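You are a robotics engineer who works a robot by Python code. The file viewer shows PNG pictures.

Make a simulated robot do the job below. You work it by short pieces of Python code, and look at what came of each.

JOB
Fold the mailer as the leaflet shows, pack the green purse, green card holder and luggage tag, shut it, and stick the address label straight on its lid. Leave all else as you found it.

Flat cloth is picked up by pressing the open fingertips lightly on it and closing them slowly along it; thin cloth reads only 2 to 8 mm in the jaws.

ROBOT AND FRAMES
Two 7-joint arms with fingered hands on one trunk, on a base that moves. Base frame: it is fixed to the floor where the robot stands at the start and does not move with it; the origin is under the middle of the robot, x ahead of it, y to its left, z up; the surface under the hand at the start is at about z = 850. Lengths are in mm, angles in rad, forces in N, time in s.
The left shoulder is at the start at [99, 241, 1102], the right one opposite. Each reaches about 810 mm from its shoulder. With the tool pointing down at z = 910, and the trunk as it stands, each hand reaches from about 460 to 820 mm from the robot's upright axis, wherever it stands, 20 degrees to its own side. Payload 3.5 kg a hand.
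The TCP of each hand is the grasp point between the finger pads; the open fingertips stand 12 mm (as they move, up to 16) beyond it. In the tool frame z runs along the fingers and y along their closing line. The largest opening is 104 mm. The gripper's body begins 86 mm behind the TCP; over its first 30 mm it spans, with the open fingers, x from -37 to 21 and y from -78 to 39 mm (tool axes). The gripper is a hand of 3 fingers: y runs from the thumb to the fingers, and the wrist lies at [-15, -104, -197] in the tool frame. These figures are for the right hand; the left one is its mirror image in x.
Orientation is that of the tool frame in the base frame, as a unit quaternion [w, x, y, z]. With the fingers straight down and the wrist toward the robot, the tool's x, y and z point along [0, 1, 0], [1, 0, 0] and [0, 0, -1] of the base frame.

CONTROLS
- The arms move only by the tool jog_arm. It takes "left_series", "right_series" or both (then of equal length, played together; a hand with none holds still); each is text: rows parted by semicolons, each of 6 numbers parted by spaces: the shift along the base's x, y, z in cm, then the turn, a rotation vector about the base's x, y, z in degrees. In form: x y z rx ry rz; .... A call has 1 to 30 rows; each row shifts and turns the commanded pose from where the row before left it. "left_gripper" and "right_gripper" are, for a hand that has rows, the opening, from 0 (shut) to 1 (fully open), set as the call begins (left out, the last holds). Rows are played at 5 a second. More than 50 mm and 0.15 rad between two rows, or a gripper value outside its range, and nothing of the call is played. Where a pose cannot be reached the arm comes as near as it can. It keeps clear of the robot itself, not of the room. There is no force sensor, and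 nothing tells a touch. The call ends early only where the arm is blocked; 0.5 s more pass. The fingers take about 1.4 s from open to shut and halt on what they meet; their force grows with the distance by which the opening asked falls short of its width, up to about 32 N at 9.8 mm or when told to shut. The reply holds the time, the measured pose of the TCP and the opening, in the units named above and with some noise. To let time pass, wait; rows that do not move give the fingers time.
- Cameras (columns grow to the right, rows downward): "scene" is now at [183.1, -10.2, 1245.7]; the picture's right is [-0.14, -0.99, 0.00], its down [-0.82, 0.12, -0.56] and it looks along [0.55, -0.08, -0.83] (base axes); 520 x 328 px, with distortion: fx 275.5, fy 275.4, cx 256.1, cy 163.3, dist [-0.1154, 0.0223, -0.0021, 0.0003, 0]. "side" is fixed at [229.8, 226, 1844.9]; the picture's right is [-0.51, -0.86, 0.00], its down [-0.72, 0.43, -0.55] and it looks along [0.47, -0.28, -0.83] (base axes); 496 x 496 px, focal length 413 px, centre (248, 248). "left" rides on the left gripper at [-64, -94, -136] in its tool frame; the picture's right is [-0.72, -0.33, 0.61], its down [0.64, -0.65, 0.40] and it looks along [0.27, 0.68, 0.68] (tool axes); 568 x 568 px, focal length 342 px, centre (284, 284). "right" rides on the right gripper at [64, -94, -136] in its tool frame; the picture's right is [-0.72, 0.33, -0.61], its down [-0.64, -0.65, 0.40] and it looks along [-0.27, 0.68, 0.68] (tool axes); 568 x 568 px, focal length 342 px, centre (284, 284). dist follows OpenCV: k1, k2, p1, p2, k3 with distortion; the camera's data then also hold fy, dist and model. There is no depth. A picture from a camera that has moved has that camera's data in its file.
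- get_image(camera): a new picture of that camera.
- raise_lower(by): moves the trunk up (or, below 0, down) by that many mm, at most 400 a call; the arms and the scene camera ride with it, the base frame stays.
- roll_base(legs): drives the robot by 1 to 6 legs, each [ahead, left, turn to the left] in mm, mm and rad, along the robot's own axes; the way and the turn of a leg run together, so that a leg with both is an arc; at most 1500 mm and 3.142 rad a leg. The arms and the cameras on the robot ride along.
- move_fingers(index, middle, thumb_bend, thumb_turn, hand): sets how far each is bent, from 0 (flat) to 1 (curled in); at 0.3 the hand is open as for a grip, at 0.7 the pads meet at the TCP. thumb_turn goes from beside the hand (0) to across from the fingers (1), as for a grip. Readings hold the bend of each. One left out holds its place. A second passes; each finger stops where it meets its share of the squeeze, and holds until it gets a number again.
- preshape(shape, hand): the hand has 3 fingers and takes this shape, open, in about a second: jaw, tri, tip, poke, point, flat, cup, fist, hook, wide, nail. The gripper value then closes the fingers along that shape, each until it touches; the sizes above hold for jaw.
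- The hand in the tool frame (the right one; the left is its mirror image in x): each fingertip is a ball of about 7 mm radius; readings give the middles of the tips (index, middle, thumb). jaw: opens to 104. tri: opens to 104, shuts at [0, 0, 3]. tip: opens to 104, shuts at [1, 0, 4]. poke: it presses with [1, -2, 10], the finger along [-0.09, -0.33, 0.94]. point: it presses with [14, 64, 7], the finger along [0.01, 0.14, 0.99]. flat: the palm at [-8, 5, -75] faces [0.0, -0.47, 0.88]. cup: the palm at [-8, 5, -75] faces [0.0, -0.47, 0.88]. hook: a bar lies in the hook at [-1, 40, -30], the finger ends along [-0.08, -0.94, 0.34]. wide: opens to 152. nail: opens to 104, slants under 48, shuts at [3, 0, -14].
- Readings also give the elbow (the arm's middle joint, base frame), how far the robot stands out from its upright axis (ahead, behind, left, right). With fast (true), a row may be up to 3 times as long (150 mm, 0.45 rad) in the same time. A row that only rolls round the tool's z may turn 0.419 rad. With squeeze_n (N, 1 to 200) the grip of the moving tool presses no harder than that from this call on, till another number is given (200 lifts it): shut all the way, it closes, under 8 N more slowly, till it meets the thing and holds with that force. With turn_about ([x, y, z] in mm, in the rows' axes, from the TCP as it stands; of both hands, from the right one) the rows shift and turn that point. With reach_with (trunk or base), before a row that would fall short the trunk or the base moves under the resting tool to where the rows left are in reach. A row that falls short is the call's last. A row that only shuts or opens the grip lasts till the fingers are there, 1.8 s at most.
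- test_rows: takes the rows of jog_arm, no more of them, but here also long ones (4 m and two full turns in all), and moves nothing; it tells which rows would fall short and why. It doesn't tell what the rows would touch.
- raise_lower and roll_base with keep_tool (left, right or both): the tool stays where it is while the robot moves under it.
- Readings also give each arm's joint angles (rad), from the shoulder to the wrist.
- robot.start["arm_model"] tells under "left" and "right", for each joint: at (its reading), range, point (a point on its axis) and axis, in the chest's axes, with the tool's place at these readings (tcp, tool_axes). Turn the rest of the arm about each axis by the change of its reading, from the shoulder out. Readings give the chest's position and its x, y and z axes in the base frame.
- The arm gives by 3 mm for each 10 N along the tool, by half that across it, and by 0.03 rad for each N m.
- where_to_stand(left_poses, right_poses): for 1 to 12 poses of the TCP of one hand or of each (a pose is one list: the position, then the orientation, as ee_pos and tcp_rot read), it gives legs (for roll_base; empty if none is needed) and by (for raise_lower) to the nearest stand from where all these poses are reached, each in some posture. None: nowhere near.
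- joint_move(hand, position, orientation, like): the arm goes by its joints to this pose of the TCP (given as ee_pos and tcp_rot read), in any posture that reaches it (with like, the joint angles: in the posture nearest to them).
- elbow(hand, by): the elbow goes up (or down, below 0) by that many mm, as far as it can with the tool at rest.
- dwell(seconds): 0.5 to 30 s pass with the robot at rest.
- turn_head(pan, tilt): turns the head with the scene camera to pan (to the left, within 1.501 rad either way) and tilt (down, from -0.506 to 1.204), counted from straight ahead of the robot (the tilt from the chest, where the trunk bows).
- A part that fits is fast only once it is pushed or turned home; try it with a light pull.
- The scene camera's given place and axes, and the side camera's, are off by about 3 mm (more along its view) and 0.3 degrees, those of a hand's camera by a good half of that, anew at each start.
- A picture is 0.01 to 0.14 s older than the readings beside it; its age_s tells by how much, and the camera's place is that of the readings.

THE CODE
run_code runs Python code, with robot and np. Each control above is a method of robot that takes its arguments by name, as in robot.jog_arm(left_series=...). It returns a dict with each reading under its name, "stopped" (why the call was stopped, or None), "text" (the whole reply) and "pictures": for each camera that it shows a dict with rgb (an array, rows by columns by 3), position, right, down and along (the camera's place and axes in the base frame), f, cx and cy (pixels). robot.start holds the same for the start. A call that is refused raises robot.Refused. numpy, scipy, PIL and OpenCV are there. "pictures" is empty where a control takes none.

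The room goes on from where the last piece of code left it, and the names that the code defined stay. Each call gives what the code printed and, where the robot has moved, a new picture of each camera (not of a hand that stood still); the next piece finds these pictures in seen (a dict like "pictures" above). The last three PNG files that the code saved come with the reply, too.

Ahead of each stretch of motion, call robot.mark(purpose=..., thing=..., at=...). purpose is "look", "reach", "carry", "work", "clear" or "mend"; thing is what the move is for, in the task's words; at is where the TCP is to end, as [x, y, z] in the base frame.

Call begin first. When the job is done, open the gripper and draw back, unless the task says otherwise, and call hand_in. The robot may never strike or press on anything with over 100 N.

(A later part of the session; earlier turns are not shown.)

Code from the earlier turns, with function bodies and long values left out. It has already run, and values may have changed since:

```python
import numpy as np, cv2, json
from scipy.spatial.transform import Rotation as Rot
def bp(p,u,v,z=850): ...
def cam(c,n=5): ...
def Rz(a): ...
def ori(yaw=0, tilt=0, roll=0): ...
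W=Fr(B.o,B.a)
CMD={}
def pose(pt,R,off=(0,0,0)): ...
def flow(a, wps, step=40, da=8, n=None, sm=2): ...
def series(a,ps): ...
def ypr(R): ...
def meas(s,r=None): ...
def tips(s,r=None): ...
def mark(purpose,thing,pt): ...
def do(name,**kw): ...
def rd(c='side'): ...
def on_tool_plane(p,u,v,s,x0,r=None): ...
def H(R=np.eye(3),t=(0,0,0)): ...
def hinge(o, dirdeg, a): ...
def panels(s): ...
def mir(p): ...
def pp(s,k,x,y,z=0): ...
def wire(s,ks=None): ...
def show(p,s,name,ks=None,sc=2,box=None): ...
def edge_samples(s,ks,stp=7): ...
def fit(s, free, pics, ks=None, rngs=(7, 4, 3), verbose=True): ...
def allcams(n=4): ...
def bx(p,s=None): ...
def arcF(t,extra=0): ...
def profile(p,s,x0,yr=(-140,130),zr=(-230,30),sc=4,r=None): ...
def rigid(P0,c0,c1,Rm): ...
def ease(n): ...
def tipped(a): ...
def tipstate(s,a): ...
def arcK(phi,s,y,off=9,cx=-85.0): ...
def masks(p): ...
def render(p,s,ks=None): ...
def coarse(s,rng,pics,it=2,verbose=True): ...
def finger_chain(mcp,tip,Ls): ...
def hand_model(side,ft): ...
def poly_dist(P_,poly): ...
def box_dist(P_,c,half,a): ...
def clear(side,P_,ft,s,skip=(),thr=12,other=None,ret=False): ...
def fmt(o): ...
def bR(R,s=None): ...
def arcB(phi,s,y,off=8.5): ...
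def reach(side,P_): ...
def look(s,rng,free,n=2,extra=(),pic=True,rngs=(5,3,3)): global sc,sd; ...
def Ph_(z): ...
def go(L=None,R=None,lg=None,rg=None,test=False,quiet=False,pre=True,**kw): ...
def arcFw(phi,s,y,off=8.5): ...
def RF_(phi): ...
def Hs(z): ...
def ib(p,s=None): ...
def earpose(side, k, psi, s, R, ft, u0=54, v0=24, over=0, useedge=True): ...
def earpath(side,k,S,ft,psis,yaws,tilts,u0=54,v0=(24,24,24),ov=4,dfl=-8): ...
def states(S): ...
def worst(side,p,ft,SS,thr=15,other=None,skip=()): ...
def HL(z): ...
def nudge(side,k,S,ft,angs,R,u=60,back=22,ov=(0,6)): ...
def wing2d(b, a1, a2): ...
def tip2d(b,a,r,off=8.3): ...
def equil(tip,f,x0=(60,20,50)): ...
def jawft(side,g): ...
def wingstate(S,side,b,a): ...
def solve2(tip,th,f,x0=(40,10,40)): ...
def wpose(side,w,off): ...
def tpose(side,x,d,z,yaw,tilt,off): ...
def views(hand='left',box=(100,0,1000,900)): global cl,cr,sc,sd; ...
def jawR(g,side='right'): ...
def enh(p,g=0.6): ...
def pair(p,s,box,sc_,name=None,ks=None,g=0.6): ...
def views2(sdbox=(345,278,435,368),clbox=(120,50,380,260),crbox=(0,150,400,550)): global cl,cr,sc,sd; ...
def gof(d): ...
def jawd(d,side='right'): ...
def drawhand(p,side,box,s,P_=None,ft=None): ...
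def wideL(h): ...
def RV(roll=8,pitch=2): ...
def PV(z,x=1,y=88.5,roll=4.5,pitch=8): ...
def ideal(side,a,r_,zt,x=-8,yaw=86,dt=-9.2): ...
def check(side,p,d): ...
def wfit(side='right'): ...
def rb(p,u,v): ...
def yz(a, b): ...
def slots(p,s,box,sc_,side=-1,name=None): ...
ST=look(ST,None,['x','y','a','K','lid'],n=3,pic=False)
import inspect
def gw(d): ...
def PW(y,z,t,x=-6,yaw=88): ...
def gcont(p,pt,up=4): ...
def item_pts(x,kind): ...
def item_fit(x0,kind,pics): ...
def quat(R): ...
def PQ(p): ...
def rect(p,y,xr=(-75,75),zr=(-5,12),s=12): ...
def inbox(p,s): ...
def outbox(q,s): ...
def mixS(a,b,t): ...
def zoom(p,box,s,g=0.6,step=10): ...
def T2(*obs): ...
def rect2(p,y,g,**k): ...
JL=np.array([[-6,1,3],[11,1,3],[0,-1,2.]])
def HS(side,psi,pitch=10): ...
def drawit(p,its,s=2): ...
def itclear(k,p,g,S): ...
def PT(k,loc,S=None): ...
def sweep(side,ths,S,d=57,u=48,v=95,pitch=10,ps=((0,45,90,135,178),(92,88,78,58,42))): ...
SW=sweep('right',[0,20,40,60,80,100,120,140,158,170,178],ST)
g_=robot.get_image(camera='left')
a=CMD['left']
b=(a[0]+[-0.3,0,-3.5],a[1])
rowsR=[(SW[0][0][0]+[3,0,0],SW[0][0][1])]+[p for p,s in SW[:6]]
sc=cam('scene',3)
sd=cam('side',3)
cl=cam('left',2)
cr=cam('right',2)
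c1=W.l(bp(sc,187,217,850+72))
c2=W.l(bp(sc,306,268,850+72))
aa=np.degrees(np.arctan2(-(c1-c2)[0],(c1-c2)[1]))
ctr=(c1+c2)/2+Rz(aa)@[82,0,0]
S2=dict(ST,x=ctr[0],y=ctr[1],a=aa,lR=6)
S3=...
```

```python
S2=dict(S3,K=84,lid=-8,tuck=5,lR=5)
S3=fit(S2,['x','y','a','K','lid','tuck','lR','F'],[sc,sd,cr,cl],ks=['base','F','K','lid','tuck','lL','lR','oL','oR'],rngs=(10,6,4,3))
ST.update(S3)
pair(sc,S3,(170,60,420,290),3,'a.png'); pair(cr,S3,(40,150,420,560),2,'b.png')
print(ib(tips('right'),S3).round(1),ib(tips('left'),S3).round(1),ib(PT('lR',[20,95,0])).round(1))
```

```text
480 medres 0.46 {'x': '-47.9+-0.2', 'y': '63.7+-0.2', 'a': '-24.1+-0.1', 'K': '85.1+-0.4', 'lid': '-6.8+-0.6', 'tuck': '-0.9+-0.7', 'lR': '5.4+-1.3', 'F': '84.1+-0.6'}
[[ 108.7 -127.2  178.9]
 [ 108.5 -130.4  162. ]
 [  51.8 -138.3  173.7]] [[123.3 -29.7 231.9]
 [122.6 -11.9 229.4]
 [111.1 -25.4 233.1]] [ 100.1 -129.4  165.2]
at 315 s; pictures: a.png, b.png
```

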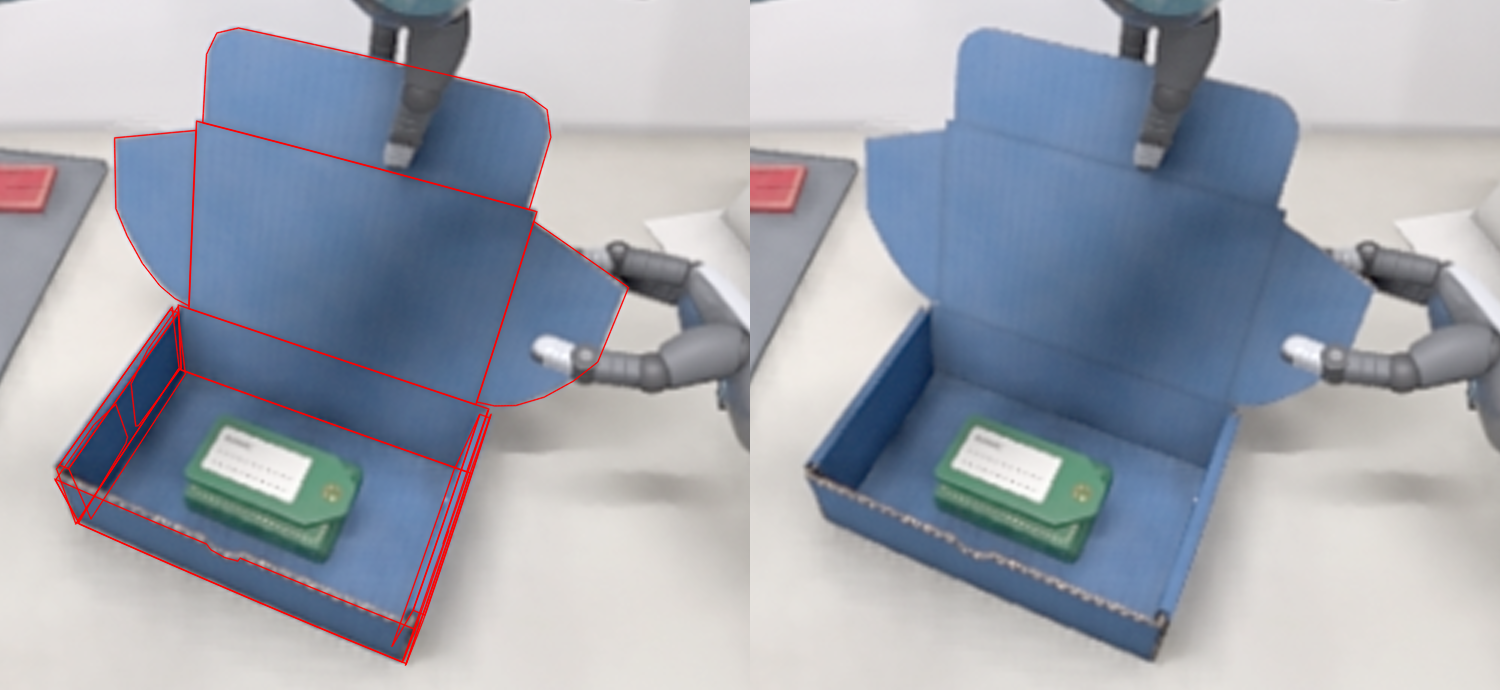

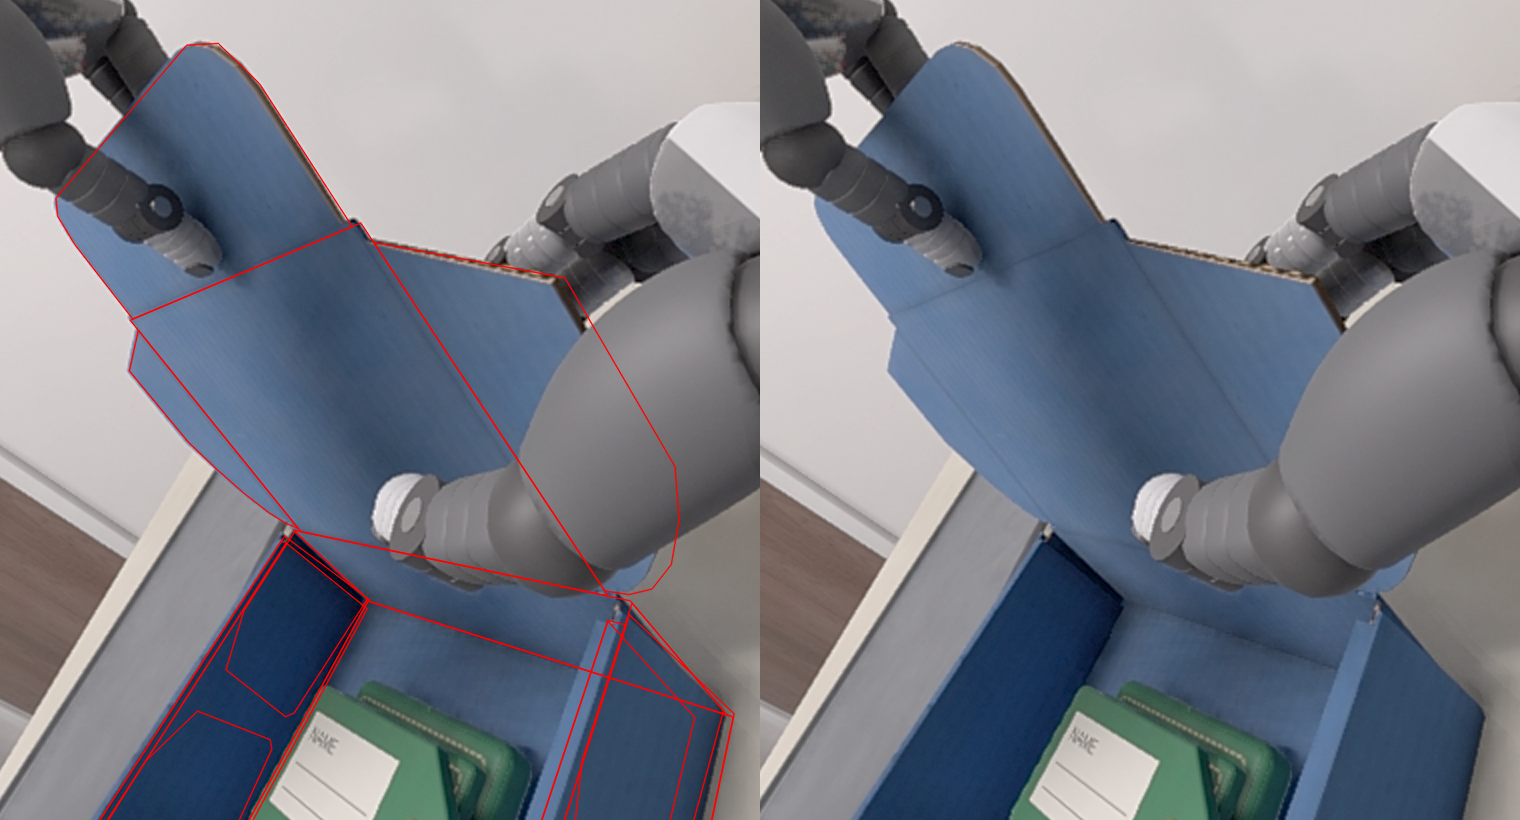

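```python
def LF(S=None):
    M=panels(S or ST)['lid']; av=M[:3,0]; an=M[:3,2]; ay=np.cross(an,av)
    if ay@bR(np.eye(3),S)[:,1]<0: ay=-ay
    return M[:3,3],av,ay,an
def hsR(side,S,pitch=20,dl=0):
    o,av,ay,an=LF(S); sg=-1 if side=='right' else 1
    z=-sg*ay*np.cos(np.radians(pitch))-av*np.sin(np.radians(pitch)); y=-an; R_=np.c_[np.cross(y,z),y,z]
    return Rot.from_rotvec(av*np.radians(sg*dl)).as_matrix()@R_      # dl>0: the hand points more away from the robot
def thumbpt(side,S,th,u,v,off=8.7):
    o,av,ay,an=LF(S); sg=-1 if side=='right' else 1; t=np.radians(th)
    return o+v*av+sg*109.5*ay+u*(sg*np.cos(t)*ay+np.sin(t)*an)+off*(sg*np.sin(t)*ay-np.cos(t)*an)
def tsweep(side,S,d,spec,pitch=20):
    k='lR' if side=='right' else 'lL'
    return [(pose(thumbpt(side,S,th,u,v,off),hsR(side,S,pitch,dl),jawd(d,side)[2]),dict(S,**{k:max(th,0)})) for th,u,v,off,dl in spec]
SPEC=[(0,46,58,16,0),(18,46,58,12,0),(36,47,59,9.5,0),(54,48,62,8.7,0),(72,48,68,8.7,0),(90,48,75,8.7,0),(105,49,80,8.7,0),(118,52,82,8.7,0)]
S0=dict(ST,lid=-5)
HLp=pose(bx([-8,12,40]),ori(-50,8))
SW=tsweep('right',S0,66,SPEC); fj=jawd(66,'right')
for p,s in SW: print(s['lR'],ib(p[0]).round(),fmt(clear('right',p,fj,s,thr=16,other=(HLp,JL))))
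p0=SW[0][0]; o,av,ay,an=LF(S0)
a=meas('right'); w=[(a[0]-62*ay,a[1]),(p0[0]-36*ay-4*an,p0[1])]
rowsR=flow(a,w,step=25,sm=1)+[(p0[0]-16*ay-4*an,p0[1])]
for p in rowsR: print(ib(p[0]).round(),fmt(clear('right',p,fj,ST,thr=12)))
print(reach('right',rowsR+[p for p,s in SW]))
l=meas('left'); print(fmt(clear('left',HLp,JL,ST,thr=30)))
SWL=tsweep('left',dict(ST,lid=-3),66,SPEC); print(reach('left',[(l[0]+[0,60,80],l[1])]+[p for p,s in SWL]))
```

```text
0 [ 141. -159.  121.] lR/thumb:-4.4 lR/thtip:-3.4
18 [ 123. -160.  125.] lR/thumb:-1.5 lR/thtip:-0.5
36 [ 106. -156.  128.] lR/thtip:1.0 lR/thumb:2.7
54 [  93. -148.  134.] lR/thtip:0.2 lR/thumb:7.7
72 [  85. -136.  141.] lR/thtip:0.2 lR/thumb:12.5
90 [  81. -121.  149.] lR/thtip:0.2 lid/idxtip:11.0 lR/idxtip:11.0 lid/midtip:13.8 lR/midtip:13.8
105 [  81. -109.  154.] lR/thtip:0.2 lid/idxtip:8.4 lid/midtip:8.5 lR/midtip:8.5 lR/idxtip:9.8 lid/index:15.2 lR/index:15.2
118 [ 81. -96. 156.] lR/thtip:0.2 lid/idxtip:8.0 lid/midtip:8.1 lR/midtip:12.8 lid/index:14.0 lR/index:14.8 lR/idxtip:14.8
[  81. -162.  174.] lR/idxtip:3.0 lR/midtip:7.2 lR/index:11.5
[  83. -183.  173.] lR/idxtip:7.5 lR/midtip:11.8
[  92. -195.  165.] 
[ 108. -197.  152.] 
[ 127. -196.  136.] 
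[ 145. -195.  121.] 
[ 145. -175.  121.] lR/thtip:11.9
every row is in reach
base/idxtip:28.0 base/midtip:28.0 base/thtip:28.2
left hand would fall short: row 2 (row 2: the arm is stretched; short by 11.0 mm and 0.052 rad; another posture of the arm reaches the last pose; with reach_with the robot looks for a place from which the rows are in reach)
at 315 s; pictures: scene, side
```

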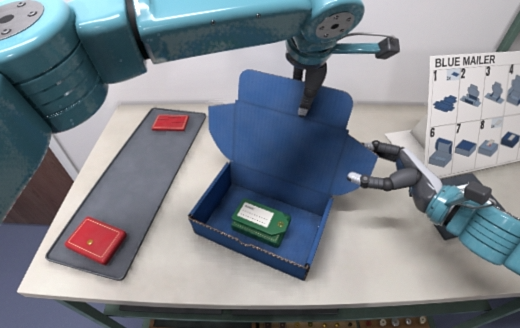

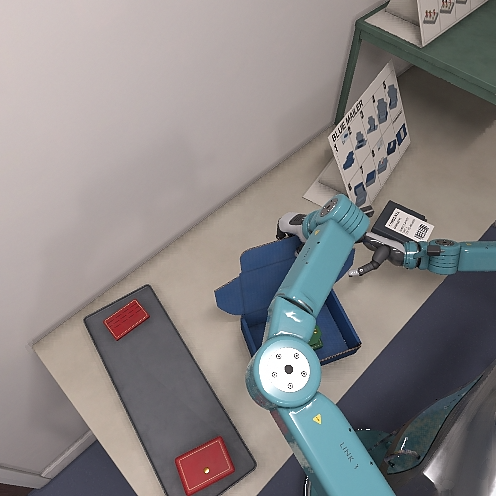

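```python
CMD['left']=meas('left'); CMD['right']=meas('right'); l=CMD['left']
mark('mend','mailer: change the hold',HLp[0])
r=go(L=[l],lg=42/152,quiet=True); print(r['left_finger_gap'])
up=[(l[0]+(z*av)+[0,0,0],l[1]) for z in(30,60)]+[(l[0]+76*av+[-14,4,0],l[1]),(l[0]+76*av+[-50,14,-2],l[1]),(l[0]+[-75,30,52],l[1])]
rowsR1=rowsR[:-1]
up=[up[0]]+up if len(rowsR1)>len(up) else up
fjl=jawd(56,'left')
for p in up: print(ib(p[0]).round(),fmt(clear('left',p,fjl,ST,thr=14)))
up=up[1:]+[(l[0]+[-85,42,15],bR(ori(12,0)))] if len(rowsR1)==6 else up
print(len(up),len(rowsR1),fmt(clear('left',up[-1],fjl,ST,thr=20)))
r=go(L=up,R=rowsR1,rg=gof(66))
sc=cam('scene',2); sd=cam('side',2); cl=cam('left',1); cr=cam('right',1)
S3=fit(ST,['x','y','a','K','lid','tuck','lR'],[sc,sd,cr,cl],ks=['base','F','K','lid','tuck','lL','lR','oL','oR'],rngs=(8,5,3)); ST.update(S3)
pair(sc,S3,(170,60,420,290),3,'a.png')
```

```text
42.6
[127. -24. 264.] tuck/thtip:12.3
[127. -24. 264.] tuck/thtip:12.3
[132. -24. 293.] 
[121. -26. 309.] 
[ 84. -32. 307.] 
[ 41. -27. 286.] 
6 6 
Traceback (most recent call last):
  File "code174", line 11, in <module>
    r=go(L=up,R=rowsR1,rg=gof(66))
Refused: row 6 steps farther than a row can; nothing moved
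at 317 s; pictures: scene, left, side
```

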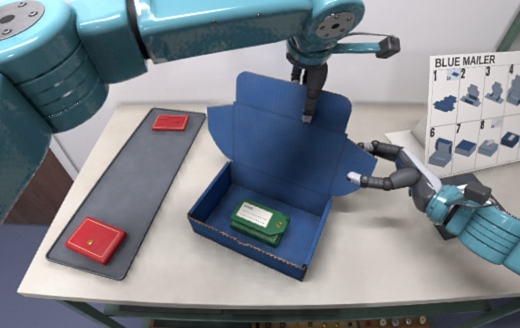

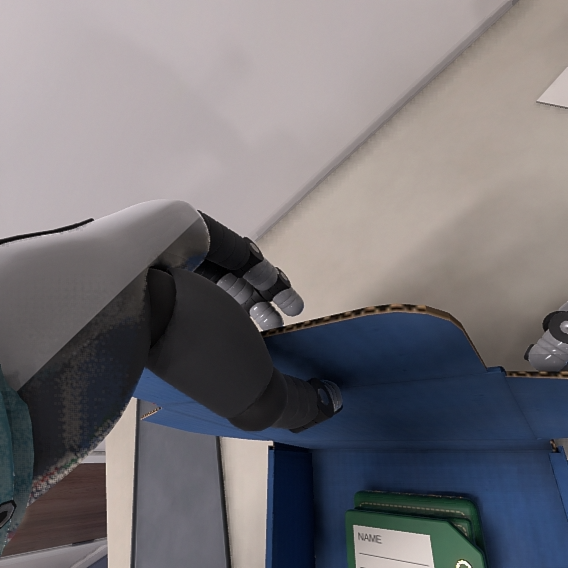

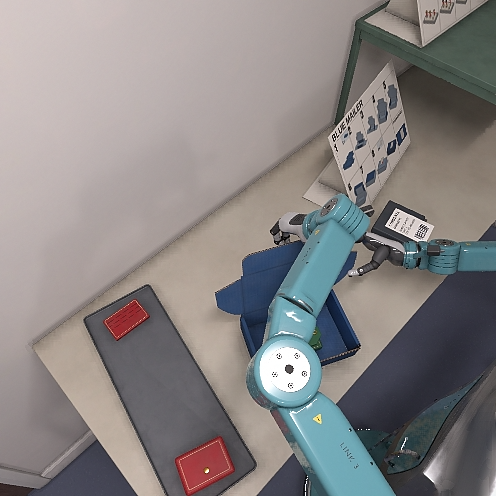

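```python
CMD['left']=meas('left'); CMD['right']=meas('right'); l=CMD['left']
sc=cam('scene',2); sd=cam('side',2); cl=cam('left',1); cr=cam('right',1)
S3=fit(dict(ST,lid=-3),['x','y','a','K','lid','tuck','lR'],[sc,sd,cr,cl],ks=['base','F','K','lid','tuck','lL','lR','oL','oR'],rngs=(8,5,3)); ST.update(S3)
o,av,ay,an=LF(ST)
up=[(l[0]+28*av+2*an,l[1]),(l[0]+58*av+3*an,l[1]),(l[0]+76*av+10*an,l[1]),(l[0]+77*av+42*an+[0,4,0],l[1]),(l[0]+62*av+72*an+[0,12,0],Rz(-5)@l[1]),(l[0]+32*av+92*an+[0,20,0],Rz(-11)@l[1])]
for p in up: print(ib(p[0]).round(),fmt(clear('left',p,fjl,ST,thr=14)))
SW=tsweep('right',ST,66,SPEC); p0=SW[0][0]; a=CMD['right']
rowsR1=flow(a,[(a[0]-62*ay-2*an,a[1]),(p0[0]-34*ay-4*an,p0[1])],n=6,sm=1)
for p in rowsR1: print(ib(p[0]).round(),fmt(clear('right',p,fj,ST,thr=12)))
r=go(L=up,R=rowsR1,rg=gof(66))
sc=cam('scene',2); sd=cam('side',2); cl=cam('left',1); cr=cam('right',1)
S3=fit(ST,['x','y','a','K','lid','tuck','lR'],[sc,sd,cr,cl],ks=['base','F','K','lid','tuck','lL','lR','oL','oR'],rngs=(8,5,3)); ST.update(S3)
pair(sc,S3,(170,60,420,290),3,'a.png')
```

```text
478 medres 0.36 {'x': '-47.7+-0.2', 'y': '66.0+-0.2', 'a': '-25.3+-0.1', 'K': '85.0+-0.4', 'lid': '-2.8+-0.5', 'tuck': '-0.7+-0.5', 'lR': '2.9+-1.1'}
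[125. -23. 262.] tuck/thtip:0.8 tuck/thumb:8.4
[128. -23. 292.] tuck/thtip:2.9
[124. -23. 311.] 
[ 91. -19. 316.] 
[ 56. -12. 305.] 
[ 28.  -5. 278.] 
[  86. -160.  176.] 
[  88. -181.  175.] 
[  96. -194.  168.] 
[ 110. -196.  154.] 
[ 127. -194.  138.] 
[ 144. -193.  123.] 
left T [-24.5  50.5 280.8] ypr [-9.3 -4.   0.2] err [-0.1  1.   2.5] aerr [ 0.2  0.  -0.2] gap 41.5 bend [0.54, 0.54, 0.54, 1.0]
   tips [[1.2, 39.9, 274.6], [4.7, 56.6, 275.4], [-53.4, 55.8, 279.3]] q [1.97, 0.22, -1.484, 1.737, 1.302, -1.555, 1.36]
right T [   1.6 -172.3  122. ] ypr [-45.6 -21.6  68.7] err [ 1.8 -2.6 -0.7] aerr [ 0.  -0.2  0. ] gap 52.1 bend [0.5, 0.5, 0.5, 1.0]
   tips [[34.4, -181.0, 121.7], [30.2, -185.8, 106.3], [-26.8, -154.8, 125.6]] q [0.295, 1.274, -0.628, 2.059, 0.208, -0.211, 2.405]
413 medres 0.3 {'x': '-47.8+-0.2', 'y': '66.4+-0.2', 'a': '-25.7+-0.1', 'K': '84.7+-0.7', 'lid': '-1.2+-1.0', 'tuck': '-1.2+-1.0', 'lR': '0.4+-1.4'}
at 319 s; pictures: scene, right, left, side, a.png
```

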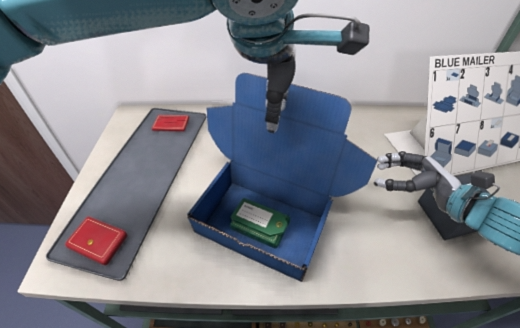

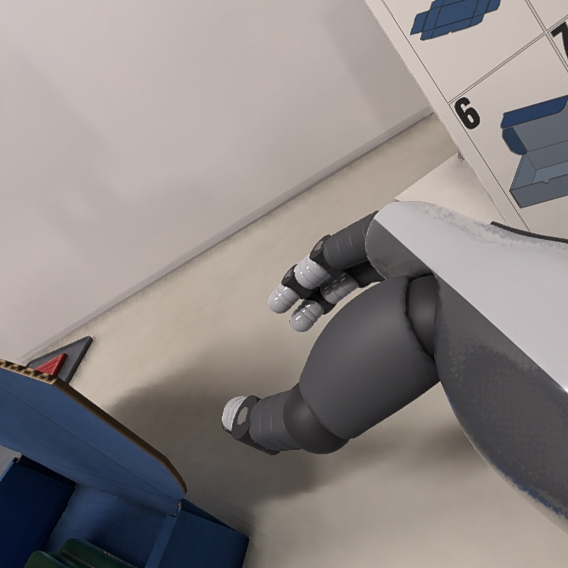

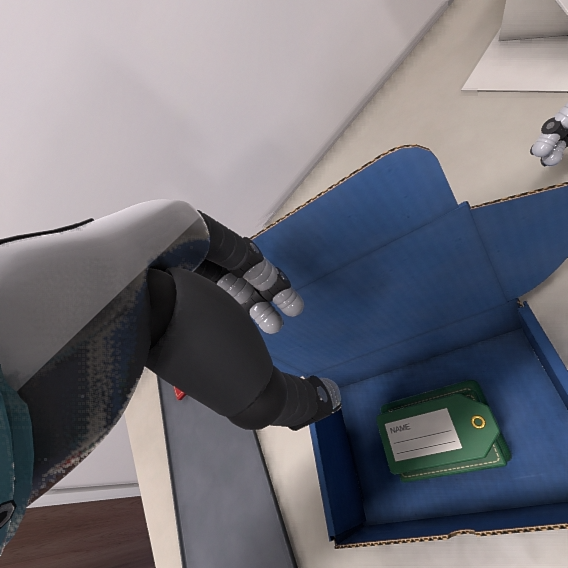

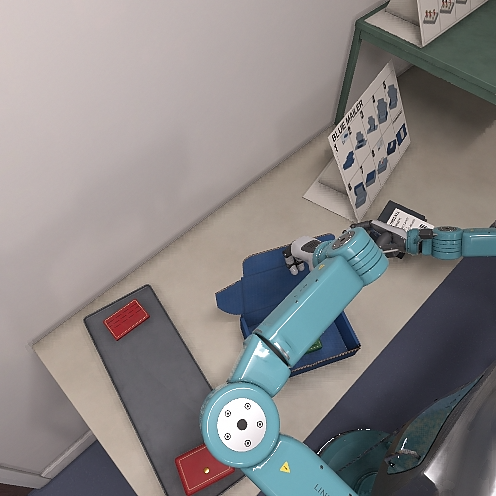

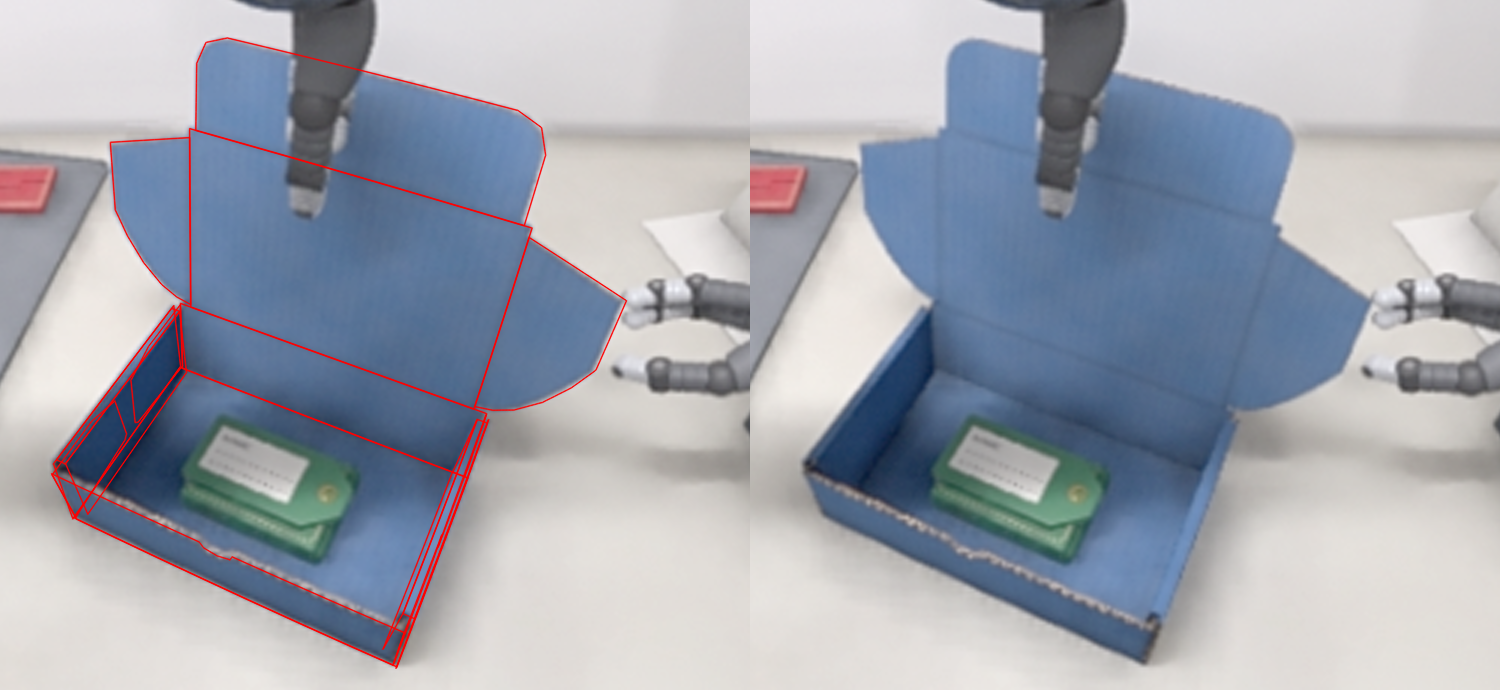

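```python
print(ib(W.l(bp(cl,425,435,850+38))).round(1))
CMD['left']=meas('left')
Rh=ori(-48,4); HLp=pose(bx([-3,10,39]),Rh)
rows=flow(CMD['left'],[pose(bx([-3,10,150]),ori(-38,2)),pose(bx([-3,10,70]),Rh)],step=36,sm=1)+[(HLp[0]+[0,0,16],Rh),(HLp[0]+[0,0,8],Rh),HLp]
for p in rows: 
    c=fmt(clear('left',p,JL,ST,thr=25))
    if c: print(ib(p[0]).round(),c)
mark('reach','mailer: hold it down by the goods',HLp[0])
r=go(L=rows,lg=0)
sc=cam('scene',2); sd=cam('side',2); cl=cam('left',1); cr=cam('right',1)
S3=fit(ST,['x','y','a','K','lid','tuck','lR'],[sc,sd,cr,cl],ks=['base','F','K','lid','tuck','lL','lR','oL','oR'],rngs=(6,4,3))
pair(cl,S3,(200,0,568,568),2,'a.png')
```

```text
[-2.6 10.7 38. ]
left T [-48.4  68.4  51.5] ypr [-48.5   5.   -0.3] err [-2.2 -8.3 12.5] aerr [-1.  -0.5 -0.5] gap 0.2 bend [0.73, 0.72, 0.76, 1.0]
   tips [[-55.1, 66.7, 50.6], [-39.0, 75.5, 50.7], [-44.9, 69.2, 52.1]] q [1.501, 0.508, -1.78, 1.958, 0.717, -0.827, 0.937]
473 medres 0.37 {'x': '-48.5+-0.1', 'y': '65.6+-0.1', 'a': '-25.5+-0.1', 'K': '85.2+-0.5', 'lid': '-2.1+-0.8', 'tuck': '-1.0+-0.9', 'lR': '1.3+-1.0'}
at 321 s; pictures: scene, left, side, a.png
```

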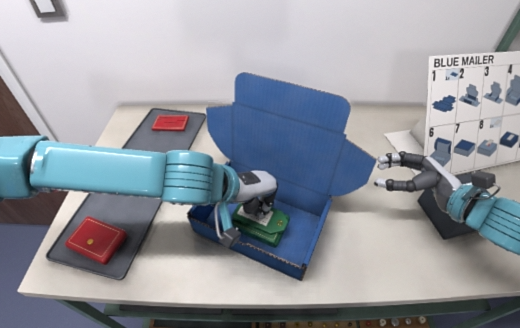

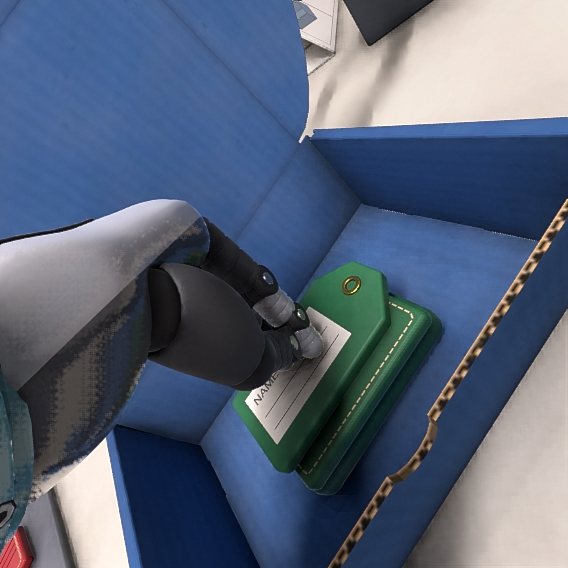

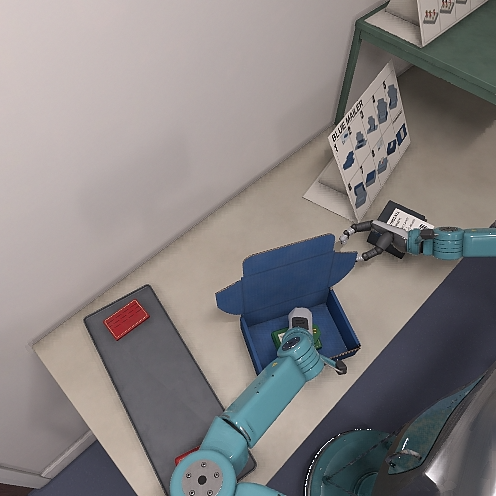

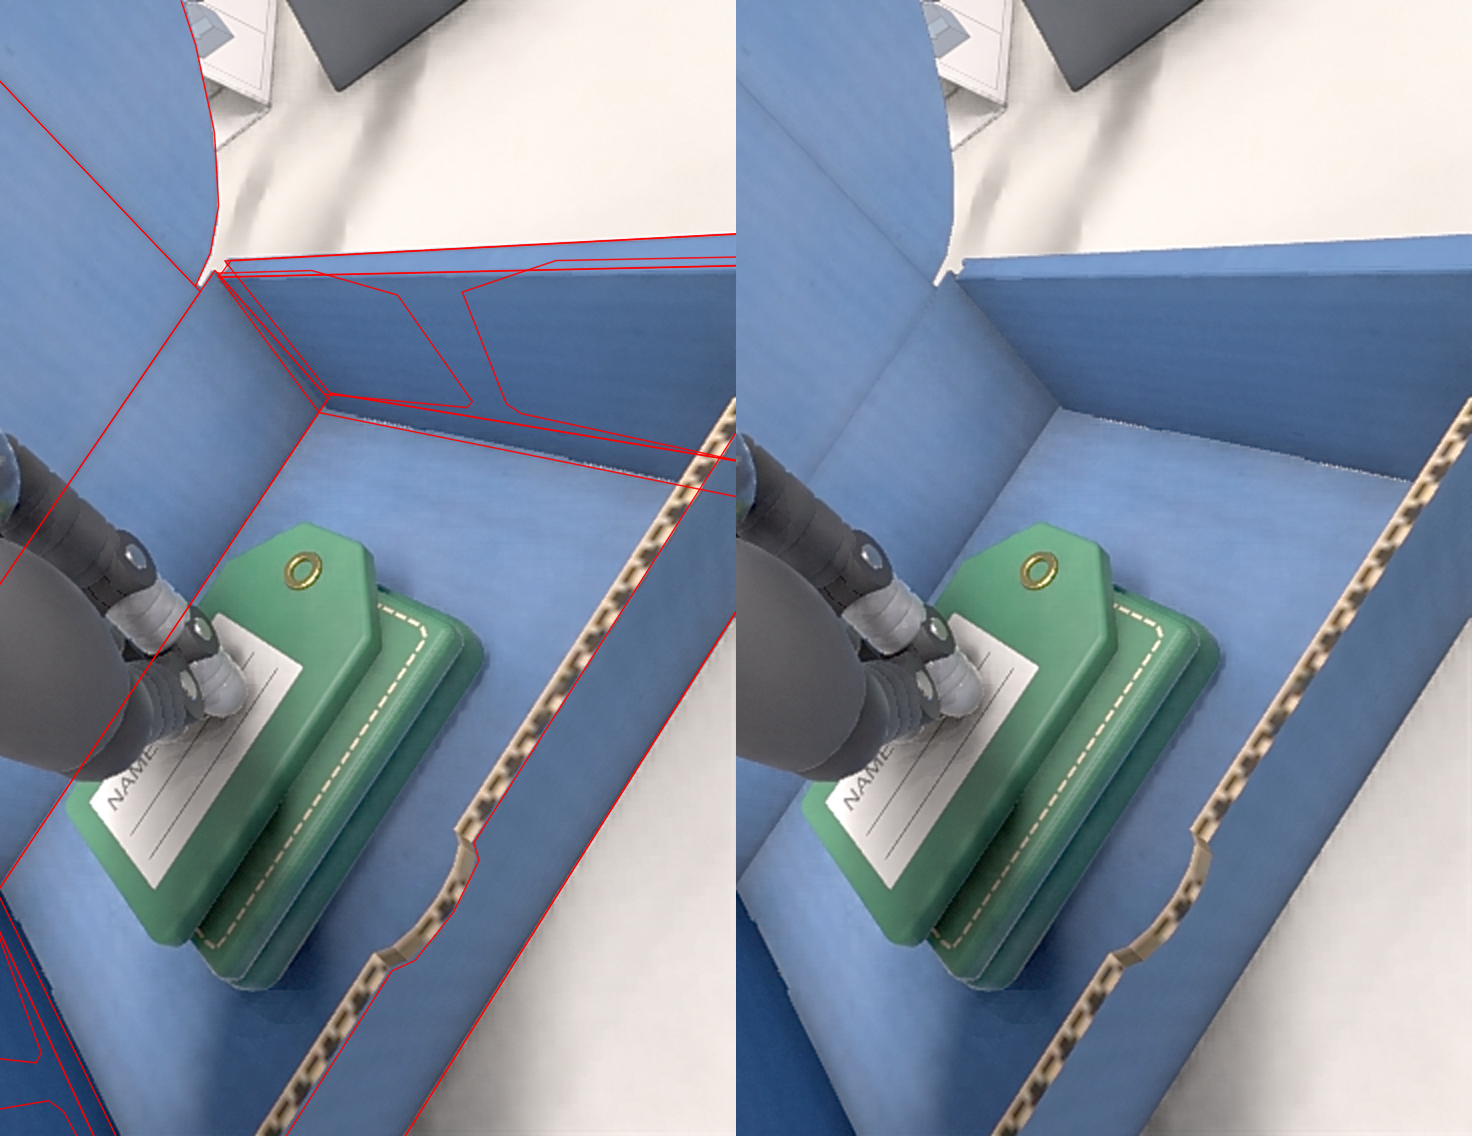

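```python
ST.update({k:S3[k] for k in('x','y','a','K','lid')}); ST.update(tuck=0,lR=0)
CMD['right']=meas('right'); o,av,ay,an=LF(ST)
SW=tsweep('right',ST,66,SPEC); p0=SW[0][0]
rows=[(p0[0]-16*ay-4*an,p0[1])]+[p for p,s in SW[:5]]
mark('work','right lid flap of the mailer: fold it in',SW[-1][0][0])
r=go(R=rows)
sc=cam('scene',2); sd=cam('side',2); cl=cam('left',1); cr=cam('right',1)
S3=fit(dict(ST,lR=65,lid=3),['x','y','a','K','lid','tuck'],[sc,sd,cl],ks=['base','F','K','lid','tuck','lL','oL','oR'],rngs=(8,5,3))
pair(sc,S3,(170,60,420,290),3,'a.png'); pair(cl,S3,(150,0,500,300),2,'b.png')
print(ib(tips('right'),S3).round(1))
```

```text
right T [-32.8 -92.  140.3] ypr [-43.8 -19.2  68.7] err [ 0.8  0.1 -1. ] aerr [-0.2  0.1 -0.3] gap 50.0 bend [0.5, 0.5, 0.52, 1.0]
   tips [[-0.1, -101.0, 140.4], [-4.2, -105.9, 125.1], [-59.1, -77.1, 142.4]] q [0.278, 1.122, -0.63, 2.318, 0.082, -0.567, 2.4]
355 medres 0.26 {'x': '-48.4+-0.1', 'y': '65.5+-0.1', 'a': '-25.8+-0.1', 'K': '71.6+-0.4', 'lid': '26.9+-0.5', 'tuck': '0.0+-15.0'}
[[ 115.9 -129.   140.4]
 [ 114.3 -135.2  125.1]
 [  52.4 -133.1  142.4]]
at 323 s; pictures: scene, right, side, a.png, b.png
```

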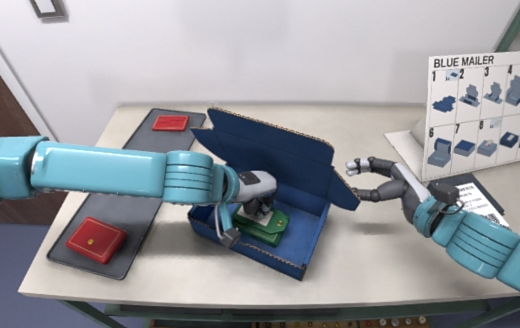

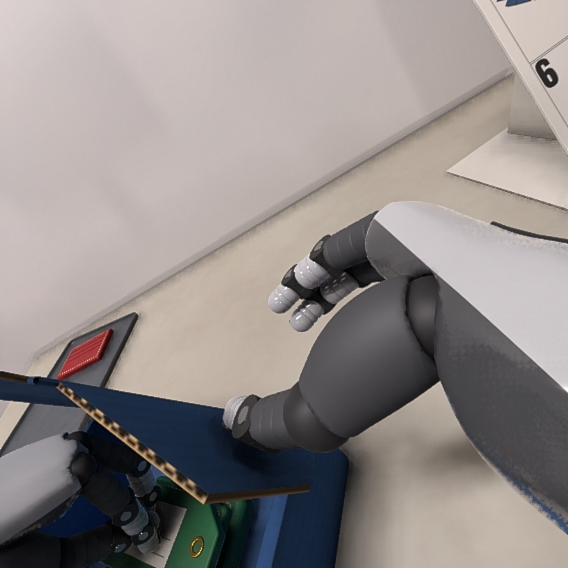

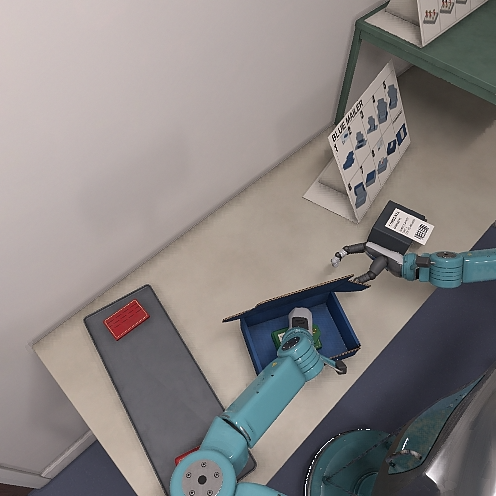

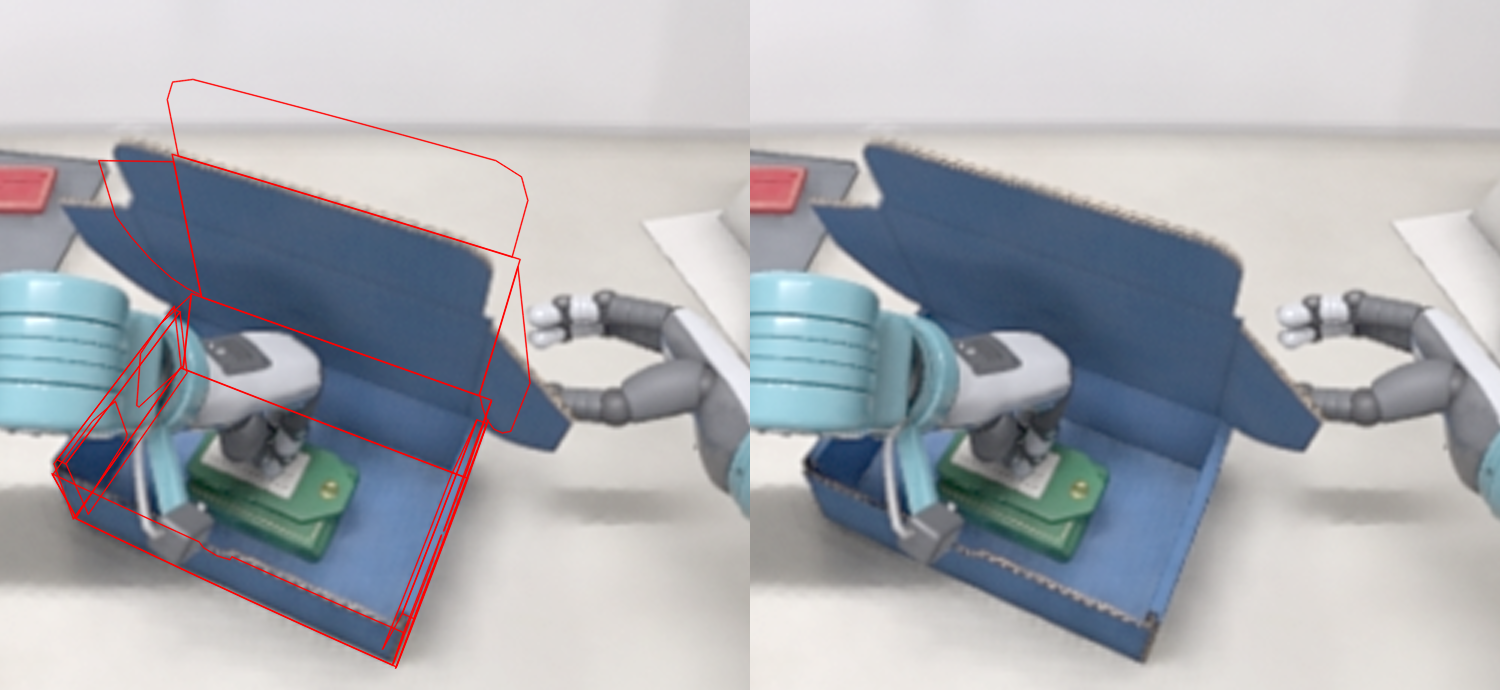

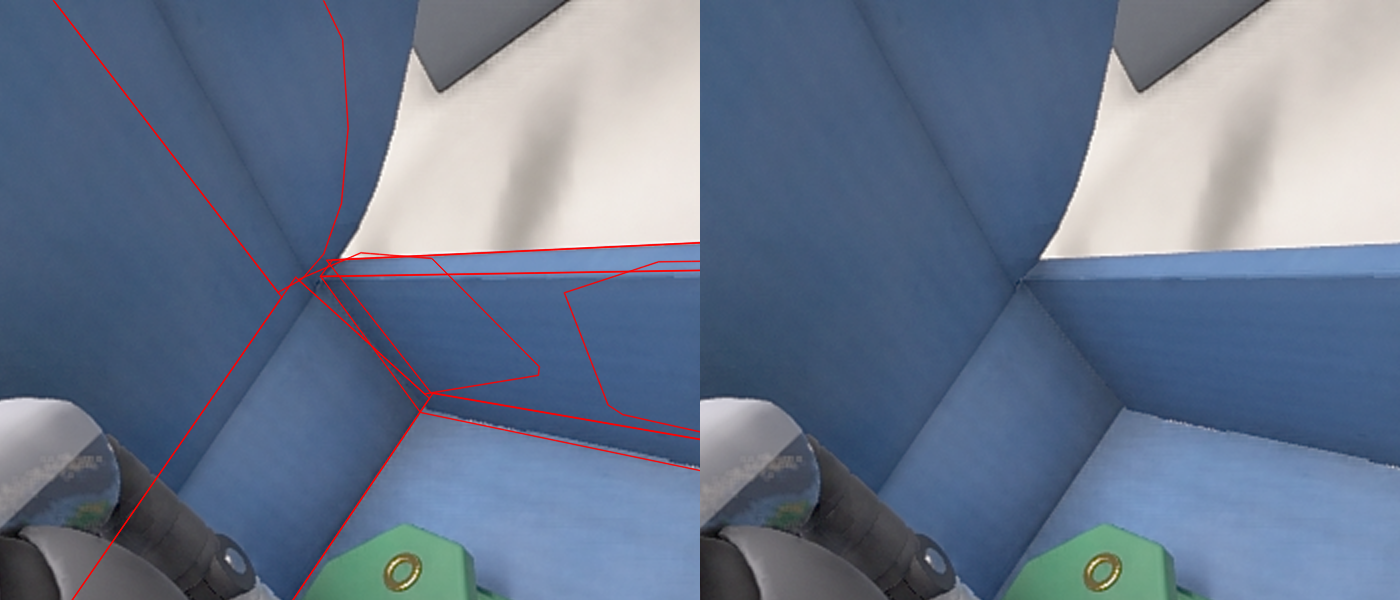

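```python
S3=fit(dict(ST,K=90,lid=20,lR=25),['lid','tuck','lR','K'],[sc,sd,cl,cr],ks=['K','lid','tuck','lL','lR'],rngs=(10,6,4,3))
pair(sc,S3,(170,60,420,290),3,'a.png'); pair(cr,S3,(0,330,400,568),2,'b.png')
M=panels(S3)['lR']; print((tips('right')[2]-M[:3,3])@M[:3,:3])
print(fmt(clear('left',meas('left'),JL,S3,thr=50)))
```

```text
233 medres 0.69 {'lid': '11.5+-0.5', 'tuck': '6.2+-0.6', 'lR': '24.3+-0.7', 'K': '94.1+-0.3'}
[21.6 73.3 -9.9]
lid/palm:17.7 lid/middle:18.3 lid/index:26.9 K/middle:33.8 base/midtip:39.3 base/idxtip:39.4 base/thtip:39.7 table/midtip:41.5 table/idxtip:41.6 table/thtip:41.9 F/thumb:45.4 K/midtip:46.1 lid/midtip:46.7 base/middle:49.6
at 323 s; pictures: a.png, b.png
```

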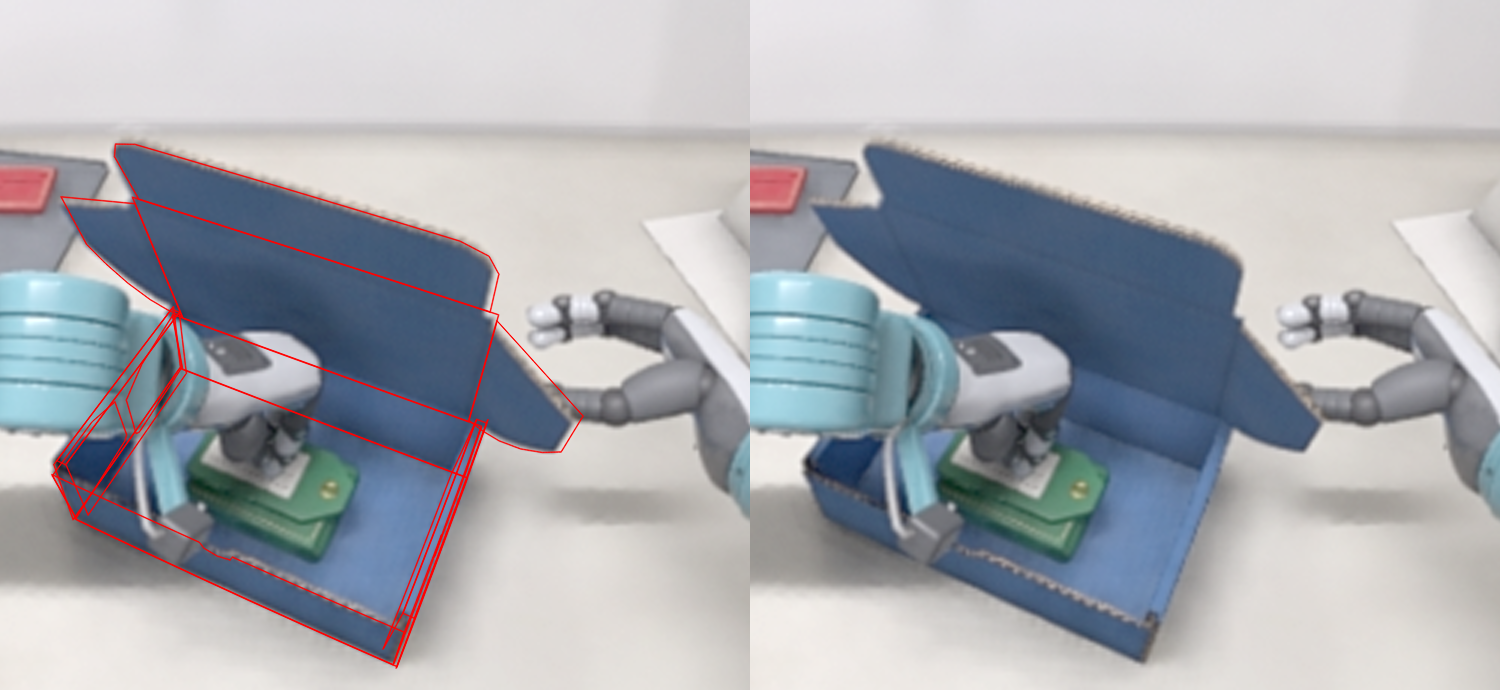

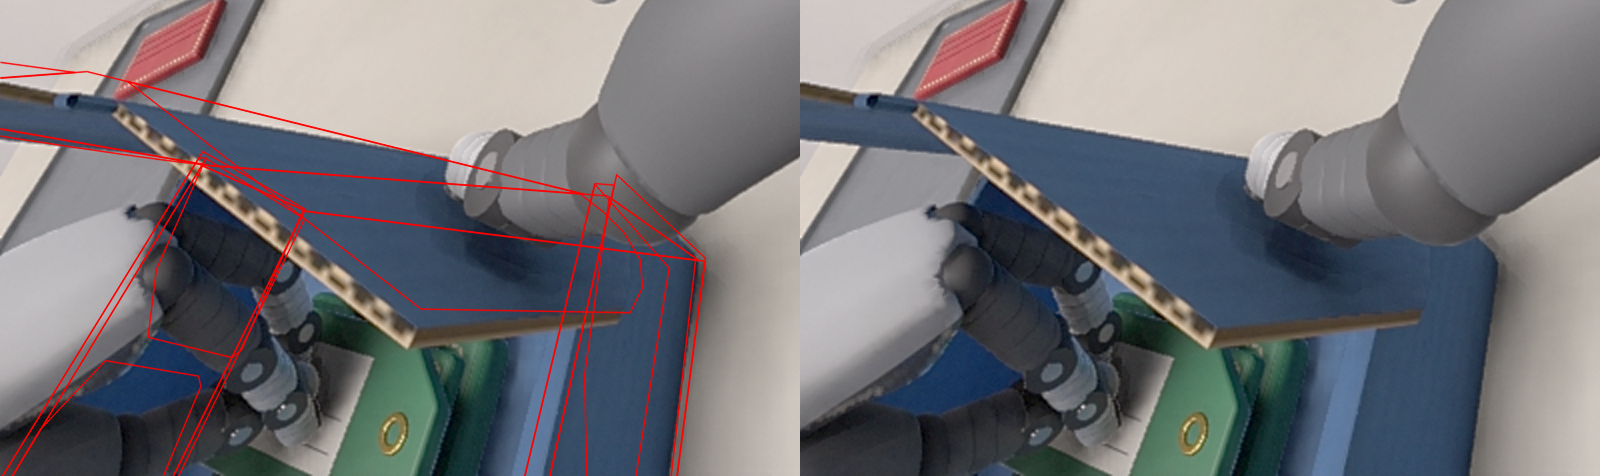

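```python
S3=fit(dict(ST,K=90.5,lid=18,lR=34,tuck=0),['lid','lR'],[sc,sd,cl,cr],ks=['lid','tuck','lL','lR'],rngs=(10,6,4,3))
M=panels(S3)['lR']; print(((tips('right')[2]-M[:3,3])@M[:3,:3]).round(1))
def tsweep2(side,d,spec,pitch=20,S=None):
    out=[]; k='lR' if side=='right' else 'lL'; S=S or ST
    for th,u,v,off,K_,ld,dl in spec:
        s=dict(S,K=K_,lid=ld,**{k:max(th,0)}); R_=hsR(side,dict(S,K=88,lid=2),pitch,dl)
        out.append((pose(thumbpt(side,s,th,u,v,off),R_,jawd(d,side)[2]),s))
    return out
SP2=[(30,38,71,9.5,90,14,0),(34,52,70,9.5,90,12,0),(50,52,70,8.7,90,10,0),(67,51,72,8.7,90,8,0),(84,50,76,8.7,89,6,0),(100,50,80,8.7,88,5,0)]
SW=tsweep2('right',66,SP2)
print(ib(meas('right')[0]).round())
for p,s in SW: print(s['lR'],ib(p[0]).round(),fmt(clear('right',p,fj,s,thr=14,other=(meas('left'),JL))))
mark('work','right lid flap of the mailer: fold it in',SW[-1][0][0])
r=go(R=[p for p,s in SW])
sc=cam('scene',2); sd=cam('side',2); cl=cam('left',1); cr=cam('right',1)
S3=fit(dict(ST,K=88,lid=5,lR=100,tuck=0),['lid','K'],[sc,sd,cl,cr],ks=['lid','tuck','lL'],rngs=(10,6,4,3))
pair(sc,S3,(170,60,420,290),3,'a.png'); pair(cr,S3,(0,200,400,568),2,'b.png'); pair(cl,S3,(100,0,500,300),2,'c.png')
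print(ib(tips('right'),S3).round(1))
```

```text
221 medres 0.62 {'lid': '18.1+-0.0', 'lR': '27.3+-0.4'}
[ 21.3  74.4 -10.6]
[  82. -135.  140.]
30 [  82. -150.  139.] lR/thtip:1.0 lR/thumb:2.6
34 [  75. -161.  137.] lR/thtip:1.0 lR/thumb:6.0
50 [  64. -153.  136.] lR/thtip:0.2 lR/thumb:8.9
67 [  57. -141.  138.] lR/thtip:0.2 lR/thumb:12.2
84 [  56. -127.  144.] lR/thtip:0.2 lid/idxtip:12.7 lR/idxtip:12.7
100 [  58. -113.  150.] lR/thtip:0.2 lid/midtip:7.1 lR/midtip:7.1 lid/idxtip:7.4 lR/idxtip:7.7
right T [-48.5 -57.7 149.9] ypr [-25.8  -0.1  70.3] err [-3.5  3.2 -0.2] aerr [ 0.3 -0.1 -0.1] gap 57.3 bend [0.5, 0.5, 0.46, 1.0]
   tips [[-16.0, -66.5, 154.0], [-18.4, -72.1, 138.6], [-80.5, -39.4, 147.2]] q [0.241, 0.995, -0.646, 2.396, -0.105, -0.681, 2.346]
153 medres 0.58 {'lid': '1.7+-0.5', 'K': '93.2+-0.4'}
[[  86.3 -105.2  154. ]
 [  86.6 -111.2  138.6]
 [  16.5 -108.6  147.2]]
at 325 s; pictures: scene, right, side, a.png, b.png, c.png
```

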